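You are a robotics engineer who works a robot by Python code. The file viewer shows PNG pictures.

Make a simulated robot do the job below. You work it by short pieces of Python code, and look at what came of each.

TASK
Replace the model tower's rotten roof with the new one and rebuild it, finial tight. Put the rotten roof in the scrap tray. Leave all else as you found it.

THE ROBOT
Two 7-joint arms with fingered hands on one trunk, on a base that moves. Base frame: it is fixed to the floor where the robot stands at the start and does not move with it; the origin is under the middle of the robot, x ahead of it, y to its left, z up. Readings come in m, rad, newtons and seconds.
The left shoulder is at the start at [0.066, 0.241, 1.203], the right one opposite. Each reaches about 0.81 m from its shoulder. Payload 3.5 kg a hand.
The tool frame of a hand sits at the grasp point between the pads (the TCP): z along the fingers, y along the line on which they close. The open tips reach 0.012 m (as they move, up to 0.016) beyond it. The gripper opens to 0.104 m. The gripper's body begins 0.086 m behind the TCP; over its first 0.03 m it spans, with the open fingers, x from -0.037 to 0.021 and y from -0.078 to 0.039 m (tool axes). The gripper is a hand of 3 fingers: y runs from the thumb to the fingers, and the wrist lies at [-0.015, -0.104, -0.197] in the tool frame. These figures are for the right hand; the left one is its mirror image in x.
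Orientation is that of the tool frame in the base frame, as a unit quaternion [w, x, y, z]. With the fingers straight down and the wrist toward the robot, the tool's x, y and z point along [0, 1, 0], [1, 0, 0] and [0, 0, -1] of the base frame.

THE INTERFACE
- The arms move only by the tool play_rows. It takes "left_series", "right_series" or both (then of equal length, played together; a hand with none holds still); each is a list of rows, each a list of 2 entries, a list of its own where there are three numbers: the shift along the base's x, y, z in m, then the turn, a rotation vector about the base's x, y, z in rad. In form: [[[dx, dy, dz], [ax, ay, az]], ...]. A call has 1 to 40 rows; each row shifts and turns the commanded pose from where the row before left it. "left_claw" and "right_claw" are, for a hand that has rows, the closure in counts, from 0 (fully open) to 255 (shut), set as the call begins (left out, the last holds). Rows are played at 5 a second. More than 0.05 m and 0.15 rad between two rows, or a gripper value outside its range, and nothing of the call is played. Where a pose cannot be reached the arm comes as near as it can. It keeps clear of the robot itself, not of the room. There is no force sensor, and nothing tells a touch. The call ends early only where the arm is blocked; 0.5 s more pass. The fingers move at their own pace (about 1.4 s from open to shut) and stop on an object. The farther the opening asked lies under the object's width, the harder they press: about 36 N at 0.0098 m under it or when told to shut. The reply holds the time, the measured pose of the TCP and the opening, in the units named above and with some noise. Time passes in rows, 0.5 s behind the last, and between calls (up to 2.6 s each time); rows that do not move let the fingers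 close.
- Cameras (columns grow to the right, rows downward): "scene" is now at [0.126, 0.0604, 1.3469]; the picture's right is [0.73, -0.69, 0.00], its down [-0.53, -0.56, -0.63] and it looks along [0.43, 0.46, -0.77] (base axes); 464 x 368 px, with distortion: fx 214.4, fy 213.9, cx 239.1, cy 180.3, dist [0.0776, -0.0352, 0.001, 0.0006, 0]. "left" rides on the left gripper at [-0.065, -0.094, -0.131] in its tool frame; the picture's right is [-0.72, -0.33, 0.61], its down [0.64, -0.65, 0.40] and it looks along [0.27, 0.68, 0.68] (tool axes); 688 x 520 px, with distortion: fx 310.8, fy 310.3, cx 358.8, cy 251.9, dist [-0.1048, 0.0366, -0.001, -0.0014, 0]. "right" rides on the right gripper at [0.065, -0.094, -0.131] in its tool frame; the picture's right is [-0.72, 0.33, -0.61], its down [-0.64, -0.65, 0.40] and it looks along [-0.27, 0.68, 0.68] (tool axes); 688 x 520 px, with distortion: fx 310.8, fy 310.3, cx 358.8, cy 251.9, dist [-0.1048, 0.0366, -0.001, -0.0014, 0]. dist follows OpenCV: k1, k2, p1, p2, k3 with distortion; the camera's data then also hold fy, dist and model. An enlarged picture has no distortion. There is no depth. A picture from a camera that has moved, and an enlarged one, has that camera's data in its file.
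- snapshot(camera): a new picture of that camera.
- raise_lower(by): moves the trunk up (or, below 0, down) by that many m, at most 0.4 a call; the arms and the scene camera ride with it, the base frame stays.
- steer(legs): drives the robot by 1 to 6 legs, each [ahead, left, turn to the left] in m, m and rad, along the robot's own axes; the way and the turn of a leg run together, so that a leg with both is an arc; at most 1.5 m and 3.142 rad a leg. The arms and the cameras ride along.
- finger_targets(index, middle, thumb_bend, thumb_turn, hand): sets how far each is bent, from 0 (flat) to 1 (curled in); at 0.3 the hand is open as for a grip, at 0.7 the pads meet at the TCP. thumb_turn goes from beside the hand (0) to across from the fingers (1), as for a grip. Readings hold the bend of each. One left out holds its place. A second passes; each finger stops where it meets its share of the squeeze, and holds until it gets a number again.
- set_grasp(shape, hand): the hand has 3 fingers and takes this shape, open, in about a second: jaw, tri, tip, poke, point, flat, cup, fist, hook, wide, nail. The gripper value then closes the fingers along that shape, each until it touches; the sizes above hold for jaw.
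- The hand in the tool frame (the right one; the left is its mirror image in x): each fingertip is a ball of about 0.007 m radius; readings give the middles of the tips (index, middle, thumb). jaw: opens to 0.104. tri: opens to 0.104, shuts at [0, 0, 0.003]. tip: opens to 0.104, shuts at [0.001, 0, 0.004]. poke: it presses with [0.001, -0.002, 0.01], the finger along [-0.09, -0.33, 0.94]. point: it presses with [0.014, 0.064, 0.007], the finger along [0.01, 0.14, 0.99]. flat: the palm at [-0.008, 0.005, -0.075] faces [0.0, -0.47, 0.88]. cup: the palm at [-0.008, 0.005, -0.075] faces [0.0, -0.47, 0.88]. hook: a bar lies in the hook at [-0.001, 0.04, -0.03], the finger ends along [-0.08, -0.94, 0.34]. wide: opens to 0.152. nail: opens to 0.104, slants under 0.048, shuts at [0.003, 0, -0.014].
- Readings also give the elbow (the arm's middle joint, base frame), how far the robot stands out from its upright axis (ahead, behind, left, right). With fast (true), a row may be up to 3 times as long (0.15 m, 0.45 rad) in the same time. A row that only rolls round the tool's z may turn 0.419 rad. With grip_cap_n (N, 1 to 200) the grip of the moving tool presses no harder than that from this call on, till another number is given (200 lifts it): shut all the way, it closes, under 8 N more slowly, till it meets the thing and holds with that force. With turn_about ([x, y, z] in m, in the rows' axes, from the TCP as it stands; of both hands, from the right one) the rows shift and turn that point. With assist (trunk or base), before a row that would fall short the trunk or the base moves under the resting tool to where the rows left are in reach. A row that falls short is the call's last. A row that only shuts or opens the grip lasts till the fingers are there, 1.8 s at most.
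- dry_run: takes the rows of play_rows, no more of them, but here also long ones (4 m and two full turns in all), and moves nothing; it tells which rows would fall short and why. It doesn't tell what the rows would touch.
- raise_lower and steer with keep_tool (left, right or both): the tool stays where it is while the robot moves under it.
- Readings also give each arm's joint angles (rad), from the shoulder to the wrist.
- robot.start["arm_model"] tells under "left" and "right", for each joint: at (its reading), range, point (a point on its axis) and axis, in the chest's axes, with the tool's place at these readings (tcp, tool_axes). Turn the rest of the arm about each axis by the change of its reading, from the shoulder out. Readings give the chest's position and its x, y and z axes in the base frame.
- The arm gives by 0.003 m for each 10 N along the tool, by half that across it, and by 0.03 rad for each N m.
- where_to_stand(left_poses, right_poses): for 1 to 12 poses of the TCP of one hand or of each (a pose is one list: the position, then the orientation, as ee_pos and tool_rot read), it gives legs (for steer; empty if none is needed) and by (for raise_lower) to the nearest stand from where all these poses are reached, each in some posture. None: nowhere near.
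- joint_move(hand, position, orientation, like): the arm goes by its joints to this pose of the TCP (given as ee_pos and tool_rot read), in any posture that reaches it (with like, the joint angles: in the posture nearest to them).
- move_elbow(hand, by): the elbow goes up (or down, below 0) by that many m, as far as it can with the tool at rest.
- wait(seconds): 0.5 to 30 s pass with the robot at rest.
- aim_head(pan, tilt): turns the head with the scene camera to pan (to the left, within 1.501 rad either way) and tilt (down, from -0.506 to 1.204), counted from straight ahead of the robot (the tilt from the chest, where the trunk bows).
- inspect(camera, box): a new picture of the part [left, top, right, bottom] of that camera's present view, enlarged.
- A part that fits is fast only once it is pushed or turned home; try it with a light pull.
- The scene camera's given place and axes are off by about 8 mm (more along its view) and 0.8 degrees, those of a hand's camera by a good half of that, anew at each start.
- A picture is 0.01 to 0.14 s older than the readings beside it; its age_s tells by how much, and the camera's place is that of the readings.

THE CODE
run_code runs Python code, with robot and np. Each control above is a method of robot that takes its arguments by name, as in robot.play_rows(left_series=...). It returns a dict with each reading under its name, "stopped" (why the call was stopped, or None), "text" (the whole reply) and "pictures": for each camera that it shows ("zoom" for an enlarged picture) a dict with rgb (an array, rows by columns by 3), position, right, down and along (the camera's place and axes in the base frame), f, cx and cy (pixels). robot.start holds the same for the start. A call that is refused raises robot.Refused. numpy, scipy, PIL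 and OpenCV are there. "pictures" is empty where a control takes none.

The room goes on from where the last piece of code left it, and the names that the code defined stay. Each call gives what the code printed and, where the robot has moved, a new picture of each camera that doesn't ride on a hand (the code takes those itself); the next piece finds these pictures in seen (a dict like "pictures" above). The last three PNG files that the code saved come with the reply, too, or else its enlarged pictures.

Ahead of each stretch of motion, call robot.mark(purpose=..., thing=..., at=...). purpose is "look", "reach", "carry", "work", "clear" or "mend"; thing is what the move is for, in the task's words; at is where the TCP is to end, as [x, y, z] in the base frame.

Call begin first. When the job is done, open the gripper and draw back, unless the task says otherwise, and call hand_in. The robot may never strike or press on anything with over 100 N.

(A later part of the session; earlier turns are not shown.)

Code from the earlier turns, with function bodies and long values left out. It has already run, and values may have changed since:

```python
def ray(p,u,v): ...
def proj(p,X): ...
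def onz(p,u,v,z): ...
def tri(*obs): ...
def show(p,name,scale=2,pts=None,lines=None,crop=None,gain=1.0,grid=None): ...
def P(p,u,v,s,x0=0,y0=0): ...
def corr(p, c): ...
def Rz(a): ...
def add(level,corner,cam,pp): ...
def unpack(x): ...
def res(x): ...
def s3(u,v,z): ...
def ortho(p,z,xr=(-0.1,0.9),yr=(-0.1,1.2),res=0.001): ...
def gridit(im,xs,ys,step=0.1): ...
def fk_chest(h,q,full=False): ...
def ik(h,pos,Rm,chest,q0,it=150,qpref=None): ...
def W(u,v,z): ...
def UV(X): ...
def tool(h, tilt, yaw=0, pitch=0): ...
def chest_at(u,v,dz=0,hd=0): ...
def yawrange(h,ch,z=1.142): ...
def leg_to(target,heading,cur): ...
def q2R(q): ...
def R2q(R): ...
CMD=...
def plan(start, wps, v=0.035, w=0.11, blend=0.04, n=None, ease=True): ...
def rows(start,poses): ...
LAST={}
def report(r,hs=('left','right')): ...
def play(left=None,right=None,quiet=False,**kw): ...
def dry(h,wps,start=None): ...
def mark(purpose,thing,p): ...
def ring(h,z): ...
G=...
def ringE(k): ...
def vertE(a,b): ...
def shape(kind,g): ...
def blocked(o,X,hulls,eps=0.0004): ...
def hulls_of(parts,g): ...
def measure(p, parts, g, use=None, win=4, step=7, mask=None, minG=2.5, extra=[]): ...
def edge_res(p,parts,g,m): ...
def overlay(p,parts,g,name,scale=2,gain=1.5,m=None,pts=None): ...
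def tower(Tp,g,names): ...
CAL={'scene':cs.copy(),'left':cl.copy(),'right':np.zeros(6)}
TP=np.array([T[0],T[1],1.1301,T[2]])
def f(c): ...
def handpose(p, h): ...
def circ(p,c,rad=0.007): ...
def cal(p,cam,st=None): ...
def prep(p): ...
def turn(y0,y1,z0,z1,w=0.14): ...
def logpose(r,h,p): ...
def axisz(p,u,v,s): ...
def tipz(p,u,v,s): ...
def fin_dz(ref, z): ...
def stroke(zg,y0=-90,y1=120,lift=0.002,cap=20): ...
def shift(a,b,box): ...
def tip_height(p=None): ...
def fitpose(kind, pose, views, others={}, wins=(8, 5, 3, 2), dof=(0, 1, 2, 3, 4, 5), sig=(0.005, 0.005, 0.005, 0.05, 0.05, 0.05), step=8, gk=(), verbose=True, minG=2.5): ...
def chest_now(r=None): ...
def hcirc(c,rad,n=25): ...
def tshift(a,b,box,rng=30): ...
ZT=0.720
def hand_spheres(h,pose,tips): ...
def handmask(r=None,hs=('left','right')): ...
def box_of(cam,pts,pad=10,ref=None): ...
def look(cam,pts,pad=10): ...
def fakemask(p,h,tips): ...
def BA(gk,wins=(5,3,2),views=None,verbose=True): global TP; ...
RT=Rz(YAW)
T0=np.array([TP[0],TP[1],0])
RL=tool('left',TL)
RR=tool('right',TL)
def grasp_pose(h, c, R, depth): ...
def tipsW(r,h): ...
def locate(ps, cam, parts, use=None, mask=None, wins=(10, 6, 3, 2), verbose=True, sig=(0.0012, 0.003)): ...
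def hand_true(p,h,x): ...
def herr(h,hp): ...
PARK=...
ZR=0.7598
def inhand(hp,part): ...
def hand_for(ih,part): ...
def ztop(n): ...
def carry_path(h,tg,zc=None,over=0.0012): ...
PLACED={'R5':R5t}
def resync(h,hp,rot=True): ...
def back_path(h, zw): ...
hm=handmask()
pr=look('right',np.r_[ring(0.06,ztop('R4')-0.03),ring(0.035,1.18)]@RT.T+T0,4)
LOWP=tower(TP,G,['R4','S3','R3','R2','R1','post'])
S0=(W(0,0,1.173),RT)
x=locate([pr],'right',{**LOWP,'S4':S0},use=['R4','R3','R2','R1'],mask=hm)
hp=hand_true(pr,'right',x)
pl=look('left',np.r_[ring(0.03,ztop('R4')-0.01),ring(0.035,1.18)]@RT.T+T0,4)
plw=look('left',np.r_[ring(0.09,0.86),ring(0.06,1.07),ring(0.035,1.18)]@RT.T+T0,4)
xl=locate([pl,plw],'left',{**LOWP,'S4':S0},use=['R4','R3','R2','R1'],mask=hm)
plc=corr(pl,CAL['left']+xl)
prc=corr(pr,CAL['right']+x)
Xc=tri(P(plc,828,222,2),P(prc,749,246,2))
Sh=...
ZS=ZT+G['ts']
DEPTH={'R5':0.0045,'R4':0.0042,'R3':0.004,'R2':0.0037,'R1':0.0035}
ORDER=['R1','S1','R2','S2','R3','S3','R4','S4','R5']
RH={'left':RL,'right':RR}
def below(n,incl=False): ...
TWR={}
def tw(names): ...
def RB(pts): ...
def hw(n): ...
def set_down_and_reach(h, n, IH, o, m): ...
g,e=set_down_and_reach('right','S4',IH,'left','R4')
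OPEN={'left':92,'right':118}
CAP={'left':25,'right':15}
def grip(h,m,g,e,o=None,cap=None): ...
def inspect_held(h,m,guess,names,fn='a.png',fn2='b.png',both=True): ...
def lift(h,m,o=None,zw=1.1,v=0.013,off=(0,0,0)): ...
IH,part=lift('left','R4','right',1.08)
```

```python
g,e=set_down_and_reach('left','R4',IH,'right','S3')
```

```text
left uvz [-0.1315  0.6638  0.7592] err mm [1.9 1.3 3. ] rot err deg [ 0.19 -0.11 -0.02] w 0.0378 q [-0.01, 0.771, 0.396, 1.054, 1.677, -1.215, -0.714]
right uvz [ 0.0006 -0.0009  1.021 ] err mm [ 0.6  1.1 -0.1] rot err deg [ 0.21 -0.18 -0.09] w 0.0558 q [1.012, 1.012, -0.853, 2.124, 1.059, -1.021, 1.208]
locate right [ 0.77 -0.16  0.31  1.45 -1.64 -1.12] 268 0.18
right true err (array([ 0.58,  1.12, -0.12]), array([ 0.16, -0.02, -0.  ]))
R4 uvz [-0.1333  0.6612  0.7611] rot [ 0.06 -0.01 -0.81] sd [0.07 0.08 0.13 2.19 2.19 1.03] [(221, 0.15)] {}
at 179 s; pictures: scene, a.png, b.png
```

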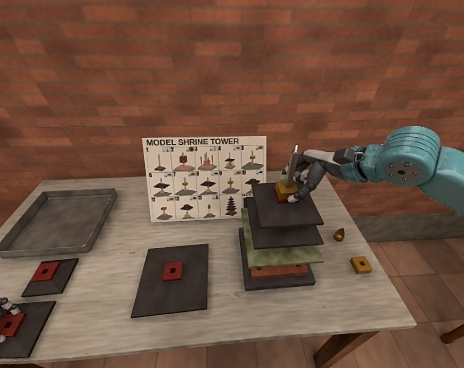

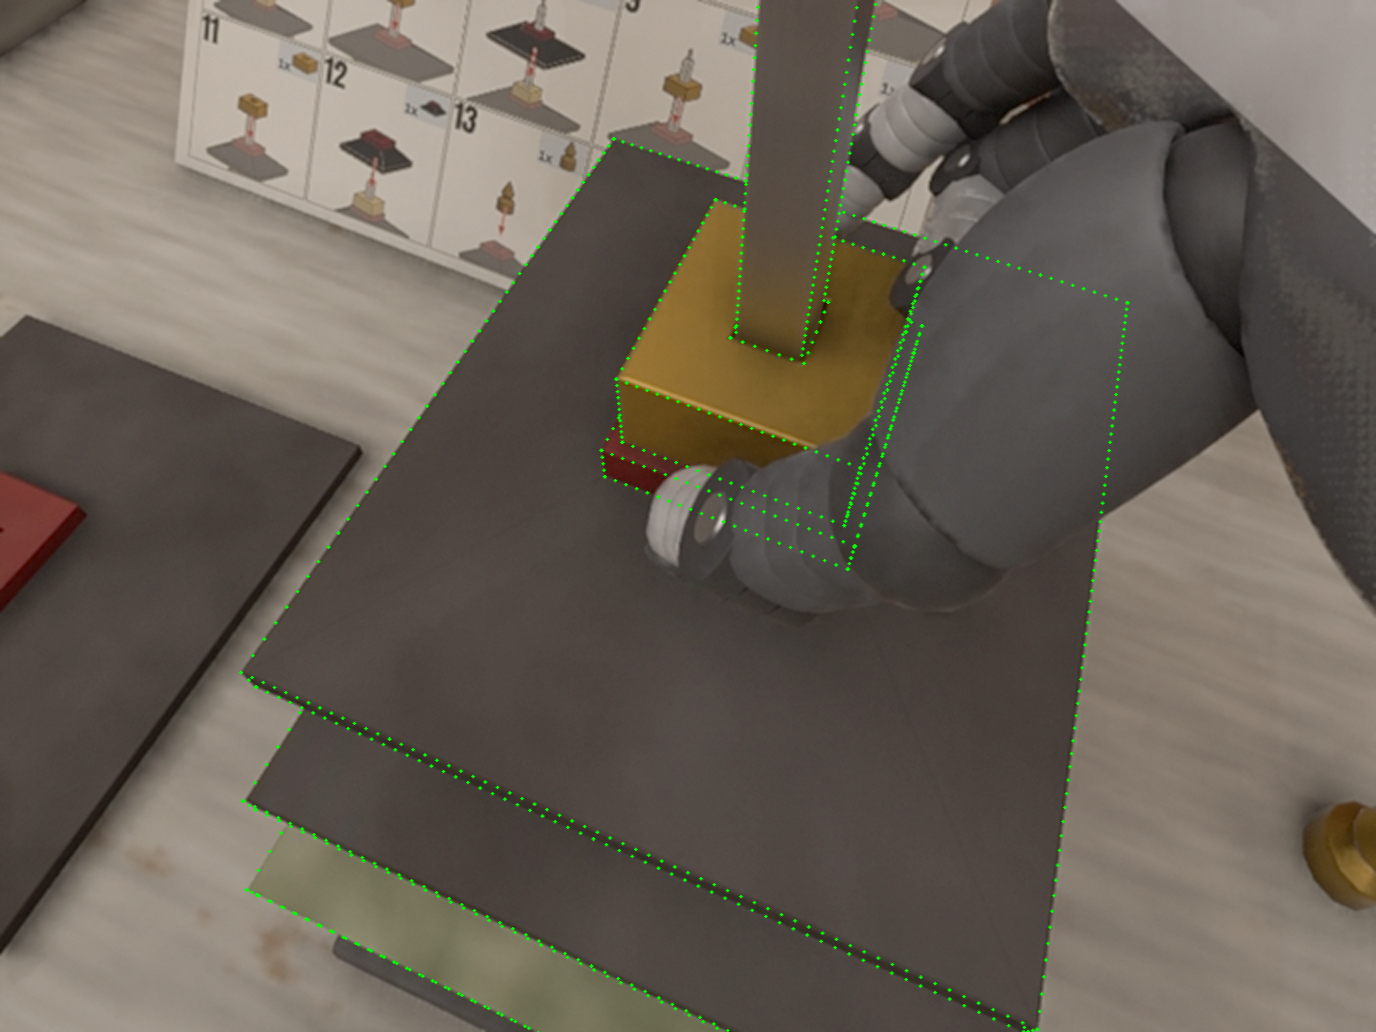

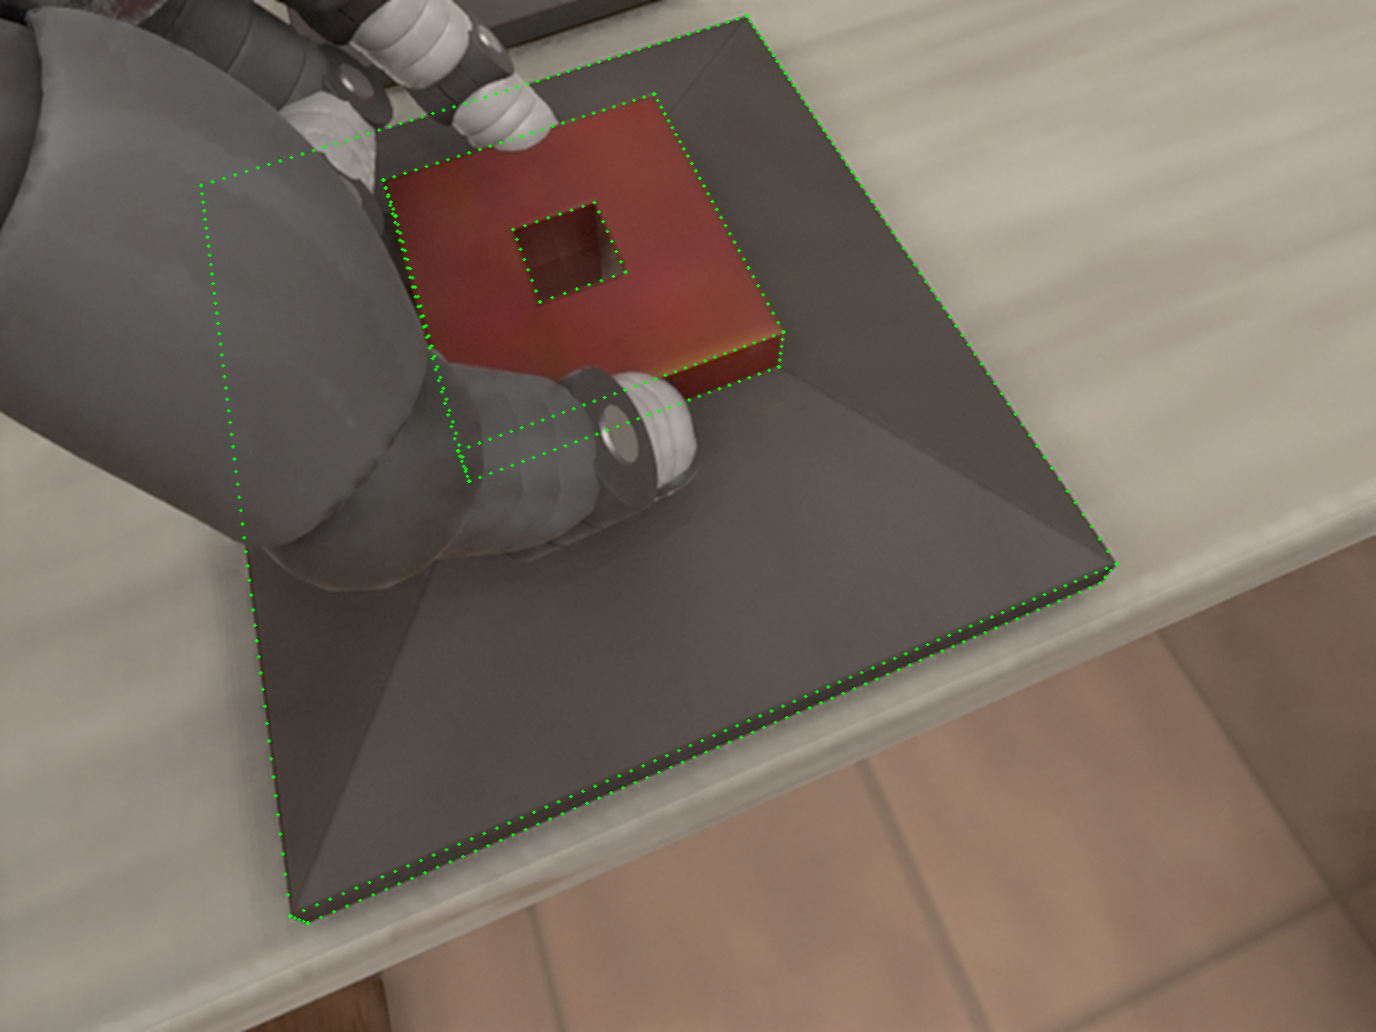

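```python
def dry_back(m,zw):
    bp=back_path('left',zw); gg=grasp_pose('left',W(0,0,ztop(m)),RL,0.004)
    print(len(bp)); dry('left',bp+[gg,(W(0,0,1.1),RL),(W(0,0,1.19),RL)])
dry_back('R3',1.06); print(UV(LAST['r']['left_elbow']))
```

```text
18
every row is in reach
left fingertips at the last pose, as now bent (base frame): [[0.423, 0.388, 1.188], [0.383, 0.423, 1.233], [0.37, 0.373, 1.188]]
[-0.4354  0.6154  0.995 ]
at 179 s; pictures: scene
```

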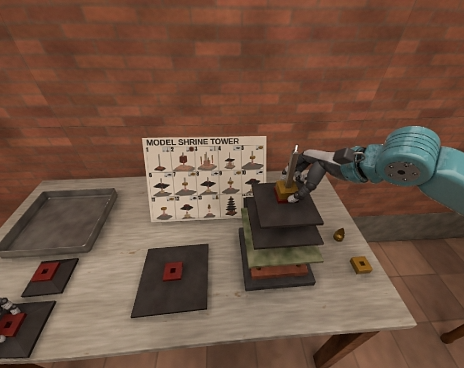

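```python
grip('right','S3',g,e,'left')
IH,part=lift('right','S3','left',1.07)
```

```text
right uvz [ 0.0013 -0.0026  1.0203] err mm [ 1.9  0.5 -1. ] rot err deg [ 0.06  0.02 -0.12] w 0.0368 q [1.042, 1.03, -0.883, 2.128, 1.07, -1.005, 1.216]
[[0.0009, 0.0242, 0.0036], [-0.009, -0.0027, -0.0517], [-0.0002, -0.0269, 0.0031]]
left uvz [-0.0186  0.171   1.0705] err mm [1.4 1.  0.5] rot err deg [ 0.3   0.11 -0.09] w 0.0702 q [1.018, 0.398, -0.703, 2.147, 0.73, -1.588, 1.335]
right uvz [ 0.0015 -0.0012  1.1671] err mm [1.5 0.8 1.2] rot err deg [ 0.03 -0.13 -0.17] w 0.0361 q [1.391, 0.927, -0.763, 2.044, 1.34, -1.349, 1.218]
[[0.0004, 0.024, 0.0041], [-0.0088, -0.0033, -0.0578], [-0.0002, -0.0269, 0.0031]]
S3 uvz [0.0019 0.0007 1.1715] rot [-0.38  0.36  0.23] sd [0.17 0.08 0.3  6.64 4.05 3.52] [(107, 0.19)] {}
in hand [-0.3  1.8  5.1]
at 186 s; pictures: scene, a.png, b.png
```

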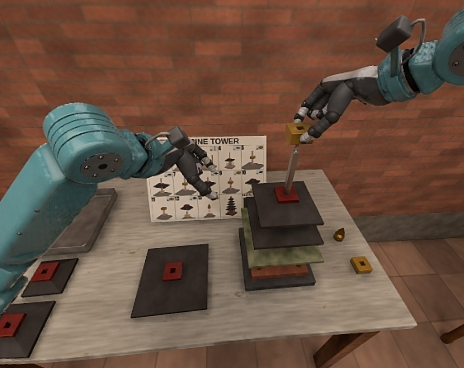

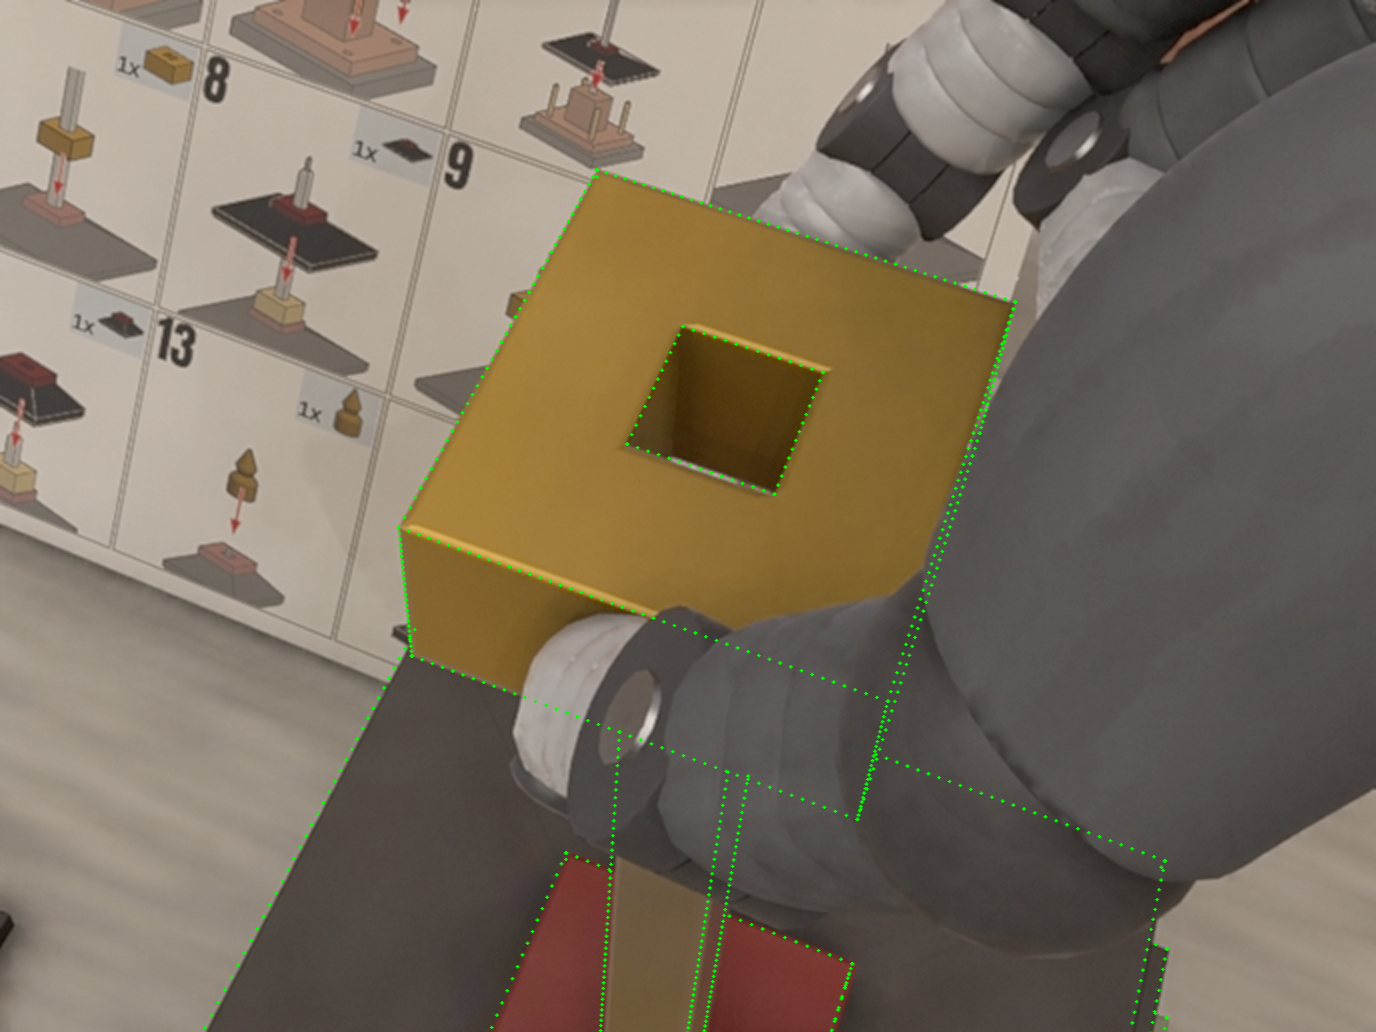

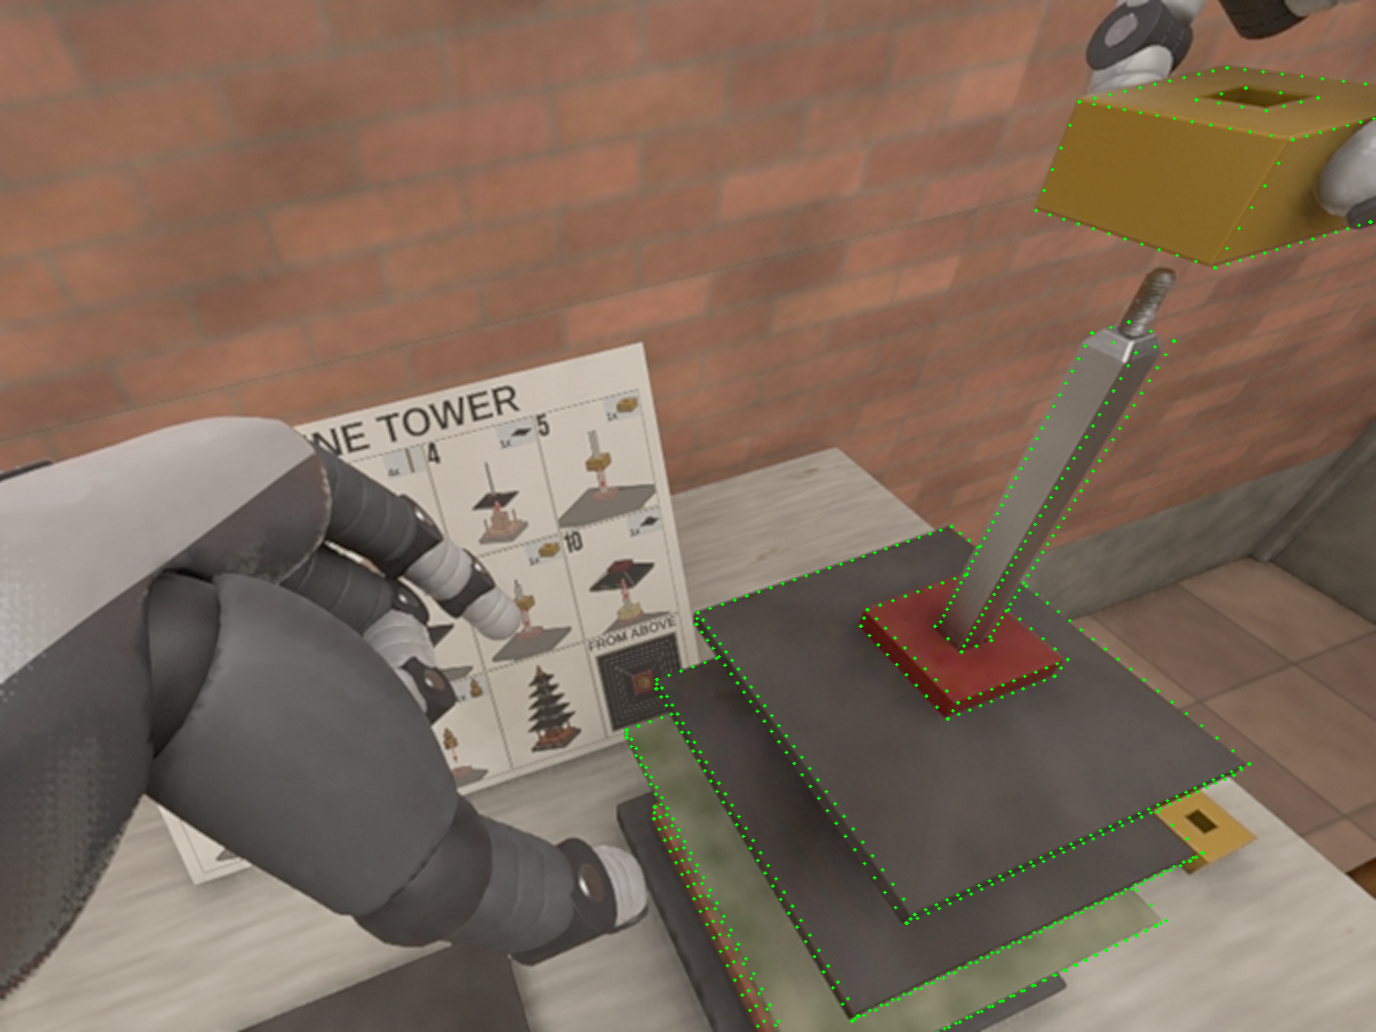

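```python
CMD['left']=(CMD['left'][0]+RT@[0.0005,0.0004,0.0005],CMD['left'][1]); CMD['right']=(CMD['right'][0]+RT@[0.0007,0.0007,0.0002],CMD['right'][1])
g,e=set_down_and_reach('right','S3',IH,'left','R3')
```

```text
left uvz [-0.0003  0.0036  1.0016] err mm [-0.3  1.6 -1.8] rot err deg [ 0.2  -0.01 -0.22] w 0.0702 q [1.037, -0.017, -1.011, 1.7, 0.375, -1.391, 1.438]
right uvz [-0.1543 -0.2626  0.7363] err mm [ 0.3 -0.8  0.9] rot err deg [ 0.03 -0.13 -0.17] w 0.0359 q [-0.223, 0.553, 0.454, 1.464, 1.508, -1.098, -0.529]
locate left [ 1.21  0.37  1.11 -2.74  1.55  1.12] 288 0.2
left true err (array([-0.28,  0.56, -1.47]), array([ 0.16,  0.17, -0.09]))
S3 uvz [-0.1542 -0.2598  0.7412] rot [-0.26  0.09  0.03] sd [0.2  0.1  0.34 7.84 4.23 4.1 ] [(101, 0.28)] {}
at 191 s; pictures: scene, a.png, b.png
```

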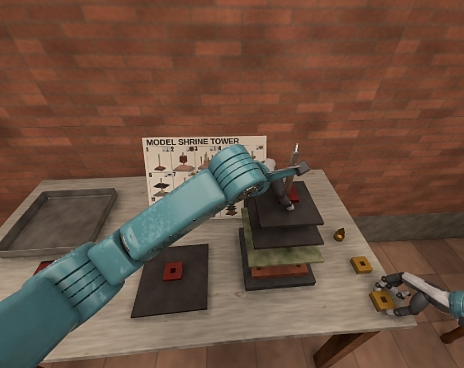

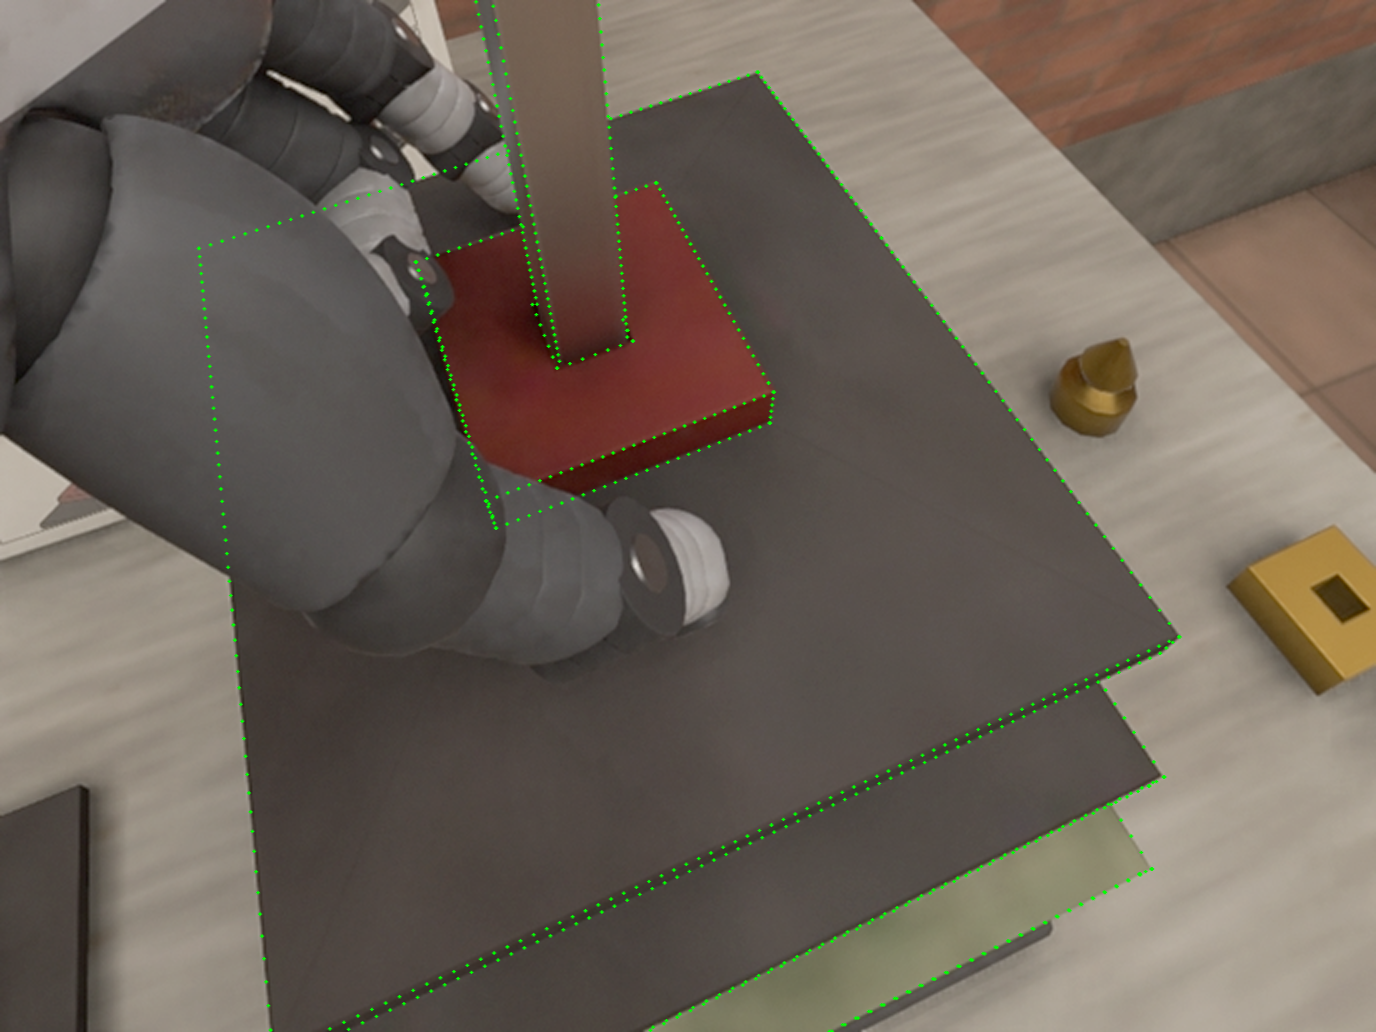

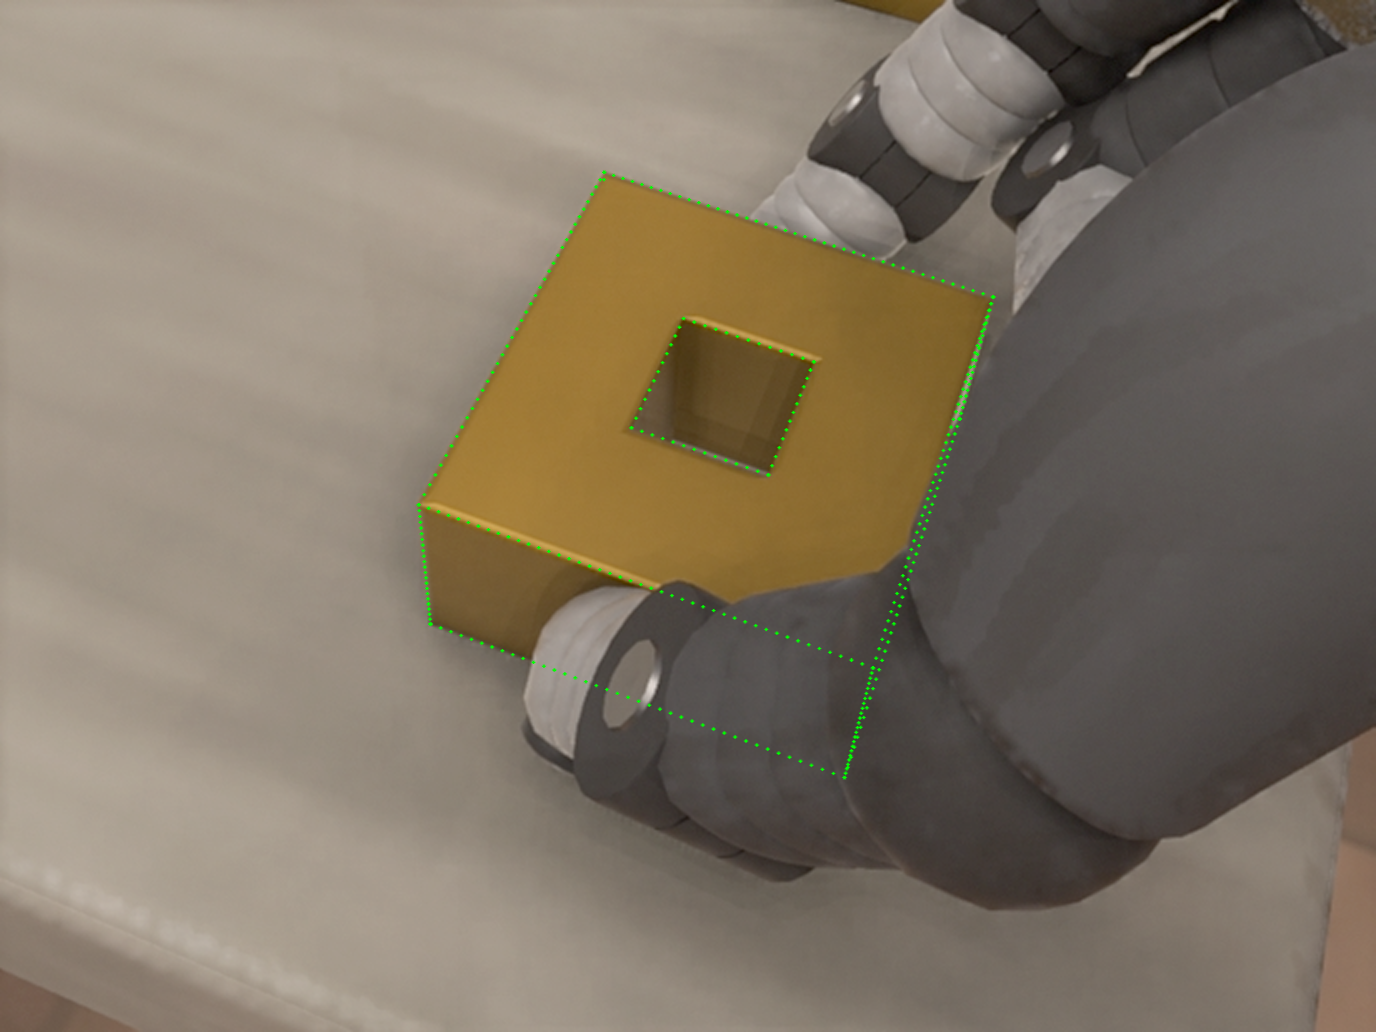

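```python
def ok_back(h,m,zw):
    bp=back_path(h,zw); gg=grasp_pose(h,W(0,0,ztop(m)),RH[h],0.004)
    r=robot.dry_run(**{h+'_series':rows(CMD[h],bp+[gg,(W(0,0,1.08),RH[h]),(W(0,0,1.19),RH[h])])}); print(r['text'].split('\n')[0]); return r['text'].startswith('every')
if ok_back('right','S2',1.03):
    grip('left','R3',g,e*0.8,'right')
    IH,part=lift('left','R3','right',1.03)
```

```text
every row is in reach
left uvz [-0.0002  0.0026  1.0046] err mm [-0.5  1.1 -0. ] rot err deg [ 0.09 -0.04 -0.11] w 0.0369 q [1.042, -0.019, -1.009, 1.698, 0.379, -1.391, 1.435]
[[0.0011, 0.0259, 0.0041], [0.0091, -0.0033, -0.0533], [0.0003, -0.0291, 0.0029]]
left uvz [-0.0009  0.0043  1.1877] err mm [-0.9  2.3 -0.2] rot err deg [ 0.27 -0.05 -0.04] w 0.036 q [1.618, -0.014, -1.016, 1.604, 0.852, -1.531, 1.602]
right uvz [-0.0198 -0.1806  1.0292] err mm [ 0.2 -0.6 -0.8] rot err deg [ 0.03 -0.13 -0.17] w 0.0557 q [0.346, 0.986, 0.161, 1.923, 1.419, -1.302, 0.501]
[[0.0008, 0.027, 0.0043], [0.0102, -0.0024, -0.0588], [0.0019, -0.0283, 0.0026]]
R3 uvz [-0.0009  0.0022  1.1874] rot [ 1.26 -0.11 -0.16] sd [0.06 0.08 0.13 1.92 1.79 0.82] [(218, 0.16)] {}
in hand [-0.7 -1.5  0. ]
at 198 s; pictures: scene, a.png, b.png
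```

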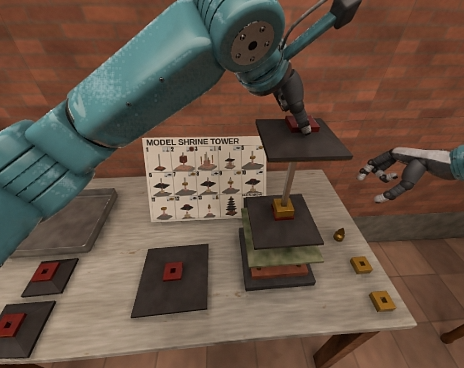

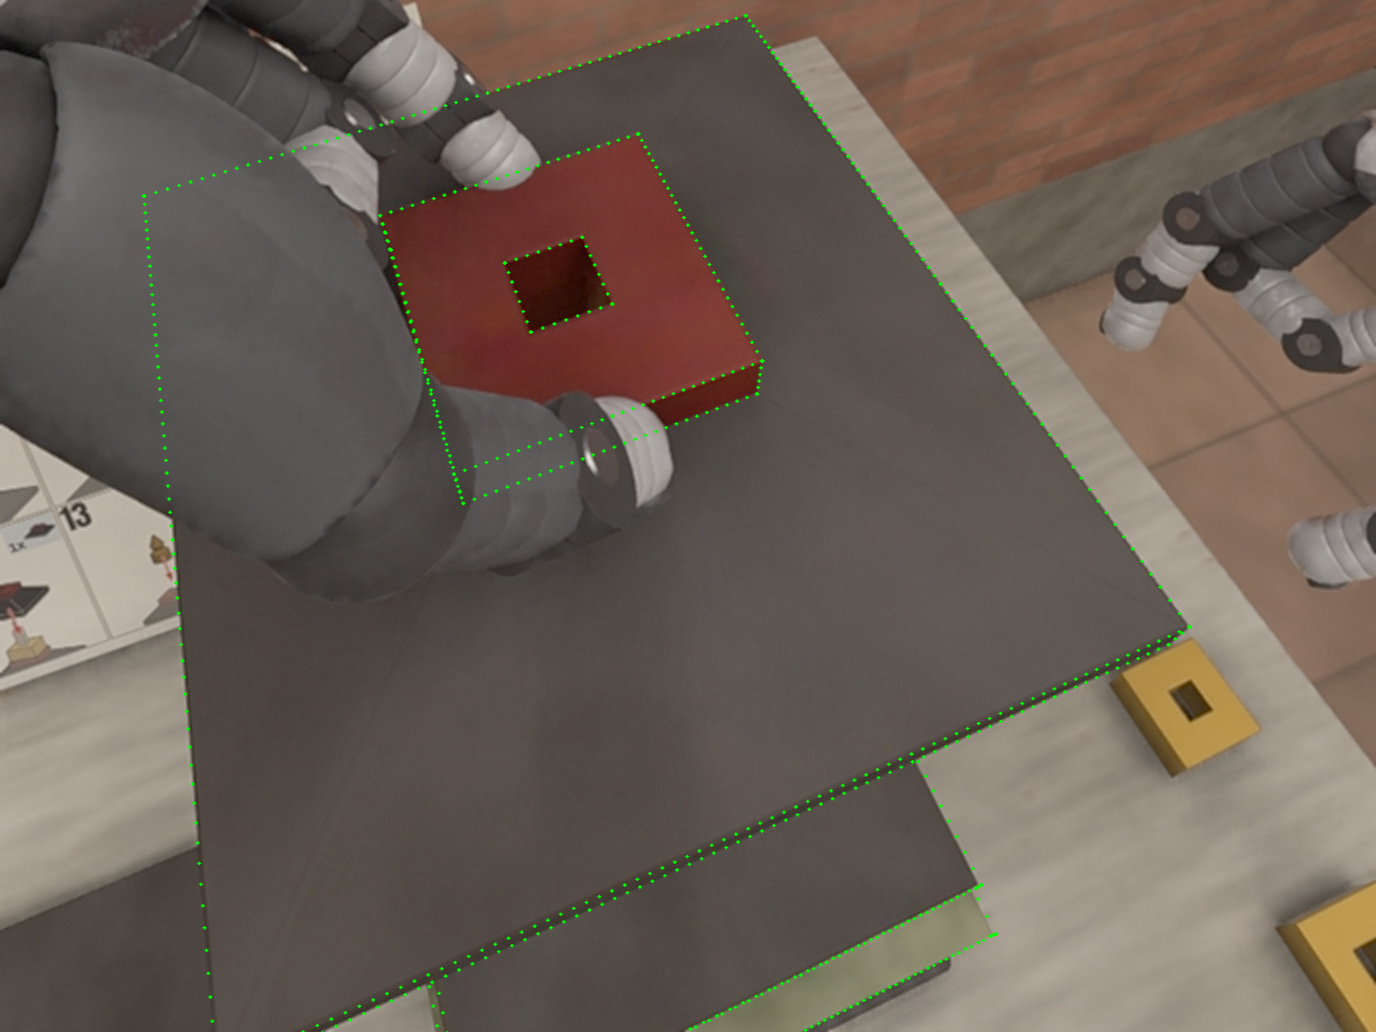

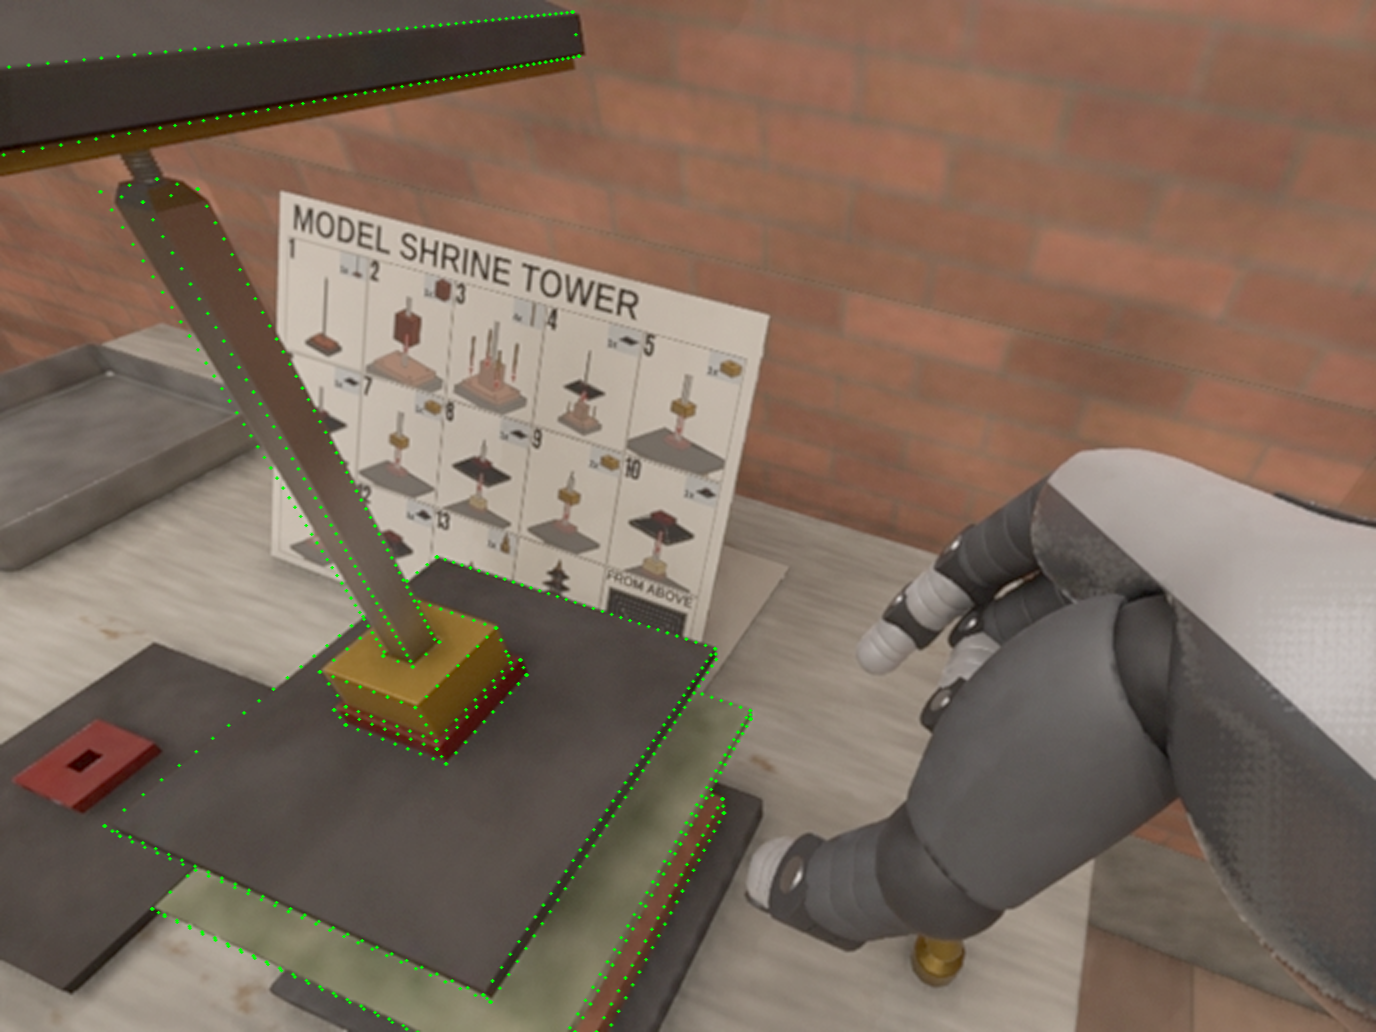

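```python
IH=(IH[0],RL.T@RT)
g,e=set_down_and_reach('left','R3',IH,'right','S2')
```

```text
left uvz [0.071  0.488  0.7614] err mm [ 0.4 -0.5  2.8] rot err deg [ 0.08 -0.15  0.09] w 0.0362 q [0.658, 0.719, -0.593, 0.956, 1.721, -0.724, -0.304]
right uvz [-0.0009 -0.0033  0.9585] err mm [-0.9 -1.3 -0.9] rot err deg [ 0.12 -0.07 -0.15] w 0.0557 q [0.51, 0.658, -0.335, 2.08, 0.86, -1.237, 0.867]
locate right [ 0.03  0.47 -0.62  1.07 -1.61  0.72] 234 0.14
right true err (array([-0.97, -0.89, -0.06]), array([ 0.18, -0.14, -0.12]))
R3 uvz [0.07   0.4865 0.7613] rot [ 0.15 -0.11 -0.38] sd [0.06 0.09 0.11 1.97 1.81 0.81] [(228, 0.15)] {}
at 203 s; pictures: scene, a.png, b.png
```

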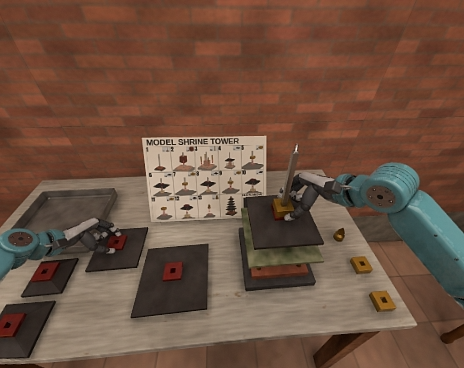

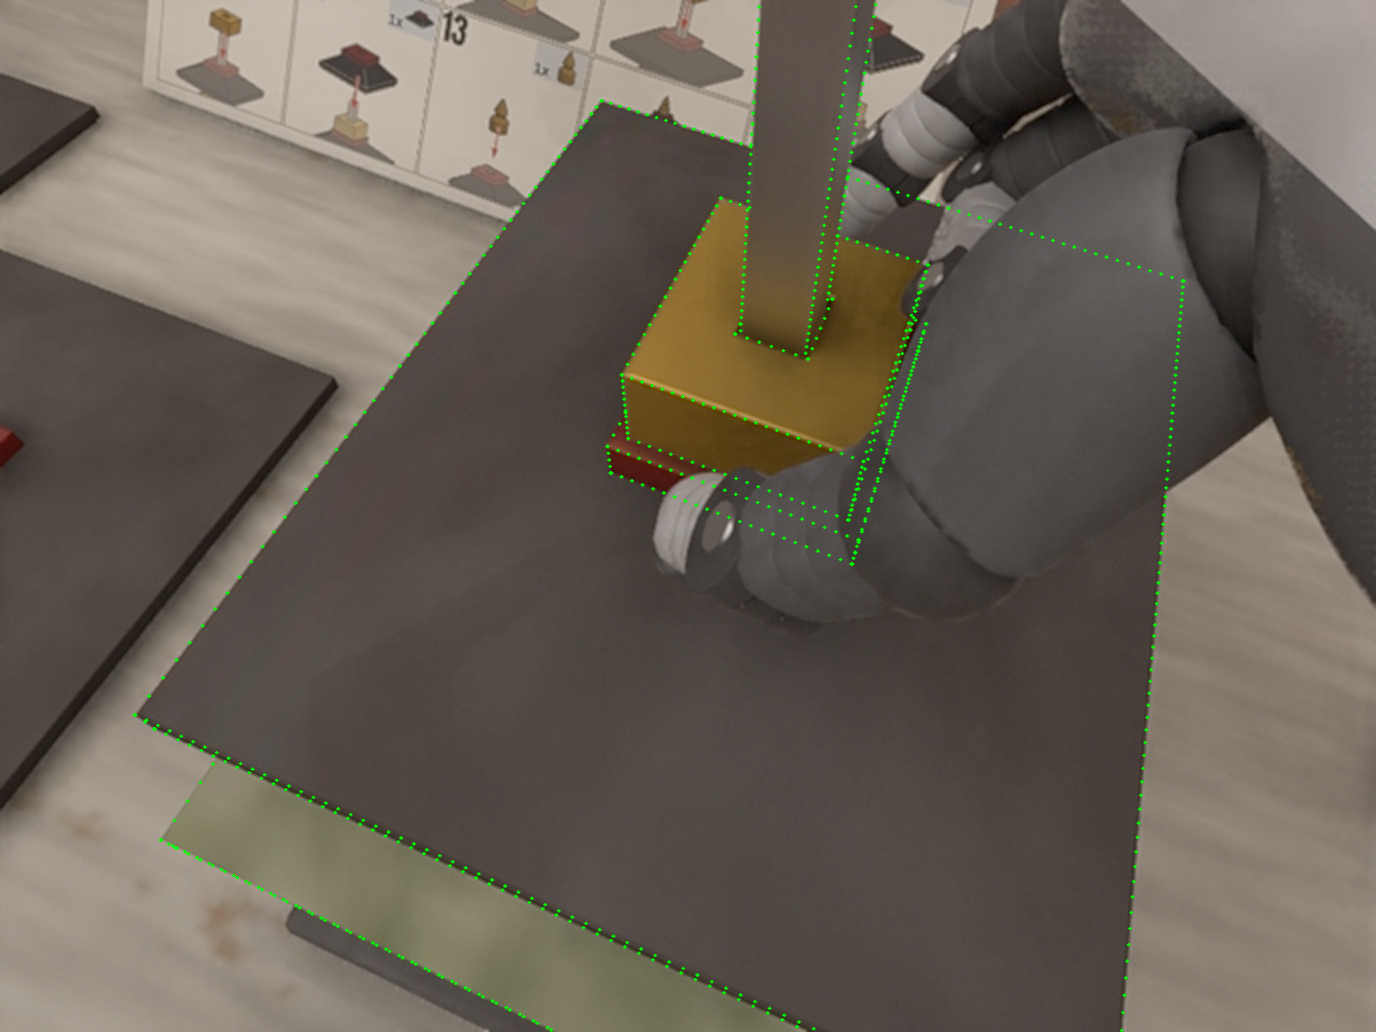

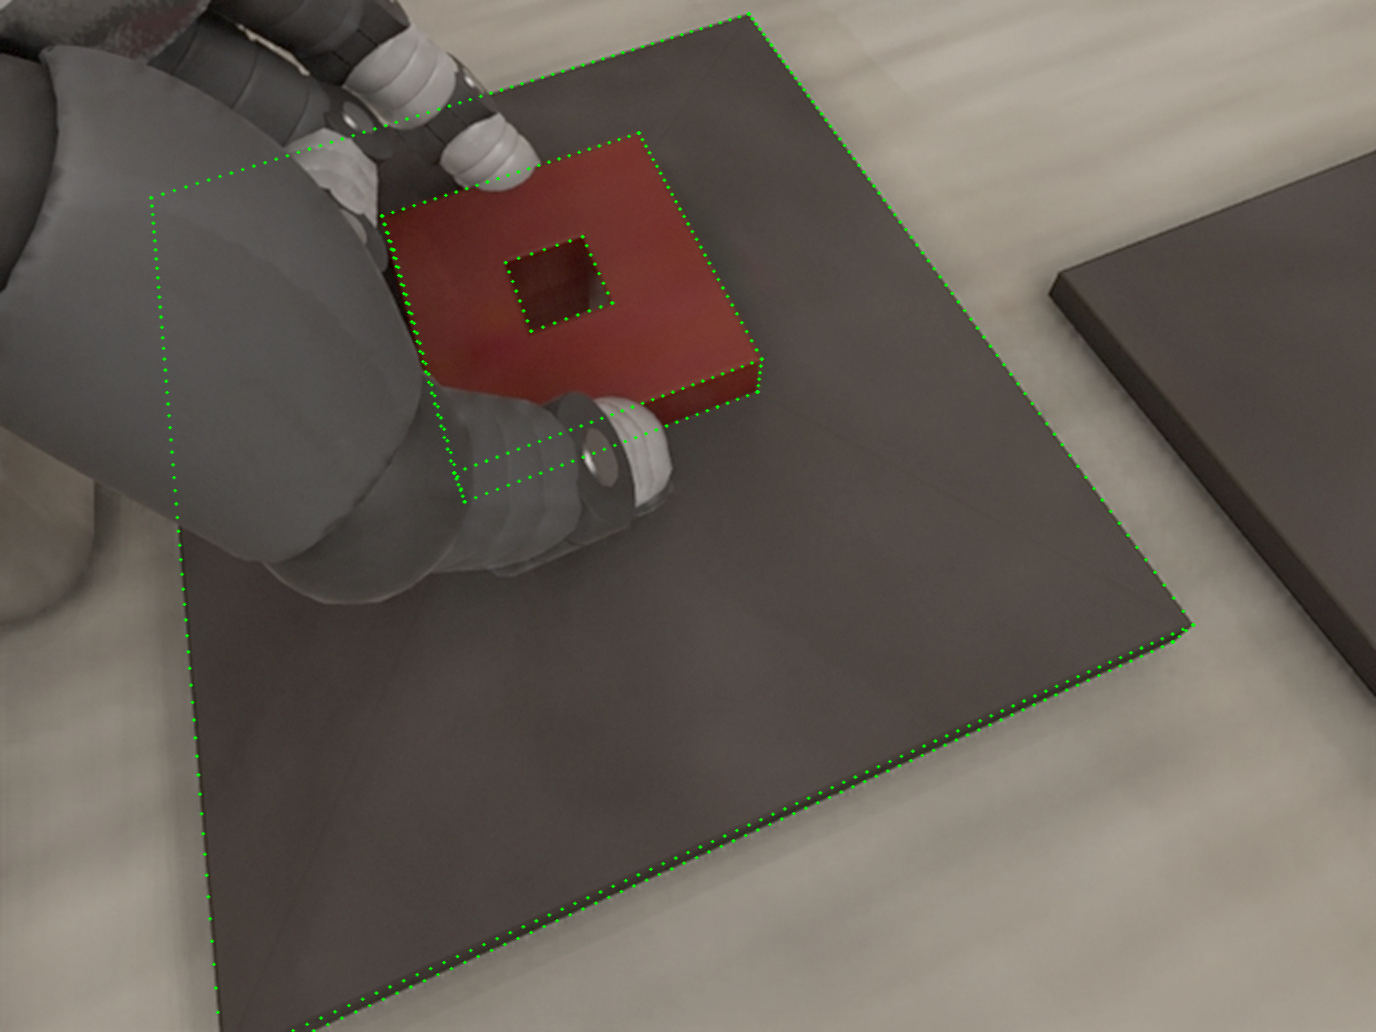

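```python
ZR=0.7606; DEPTH.update({'R2':0.0045,'R1':0.0045,'R3':0.0047,'R4':0.0047,'R5':0.0048})
if ok_back('left','R2',1.03):
    grip('right','S2',g,e,'left')
    IH,part=lift('right','S2','left',1.03,v=0.015)
```

```text
every row is in reach
right uvz [-0.0004 -0.0029  0.9584] err mm [-0.4 -0.9 -1. ] rot err deg [ 0.06  0.02 -0.12] w 0.0356 q [0.51, 0.658, -0.335, 2.08, 0.86, -1.237, 0.867]
[[-0.0011, 0.0242, 0.0045], [-0.0091, -0.0039, -0.0532], [0.0, -0.0265, 0.0034]]
left uvz [-0.0204  0.1704  1.0296] err mm [-0.4  0.4 -0.4] rot err deg [0.1  0.01 0.04] w 0.0689 q [1.044, 0.532, -0.902, 2.157, 0.71, -1.389, 1.452]
right uvz [-0.     -0.0023  1.1664] err mm [-0.  -0.3  0.5] rot err deg [-0.01  0.11 -0.09] w 0.0357 q [1.124, 0.62, -0.312, 2.051, 1.14, -1.723, 1.091]
[[-0.0011, 0.0242, 0.0045], [-0.0084, -0.0029, -0.0584], [0.0002, -0.027, 0.0027]]
S2 uvz [ 0.0001 -0.0006  1.1724] rot [-0.66  0.65 -0.12] sd [0.16 0.08 0.27 6.11 3.81 3.35] [(117, 0.2)] {}
in hand [-0.2  2.2  5.3]
at 209 s; pictures: scene, a.png, b.png
```

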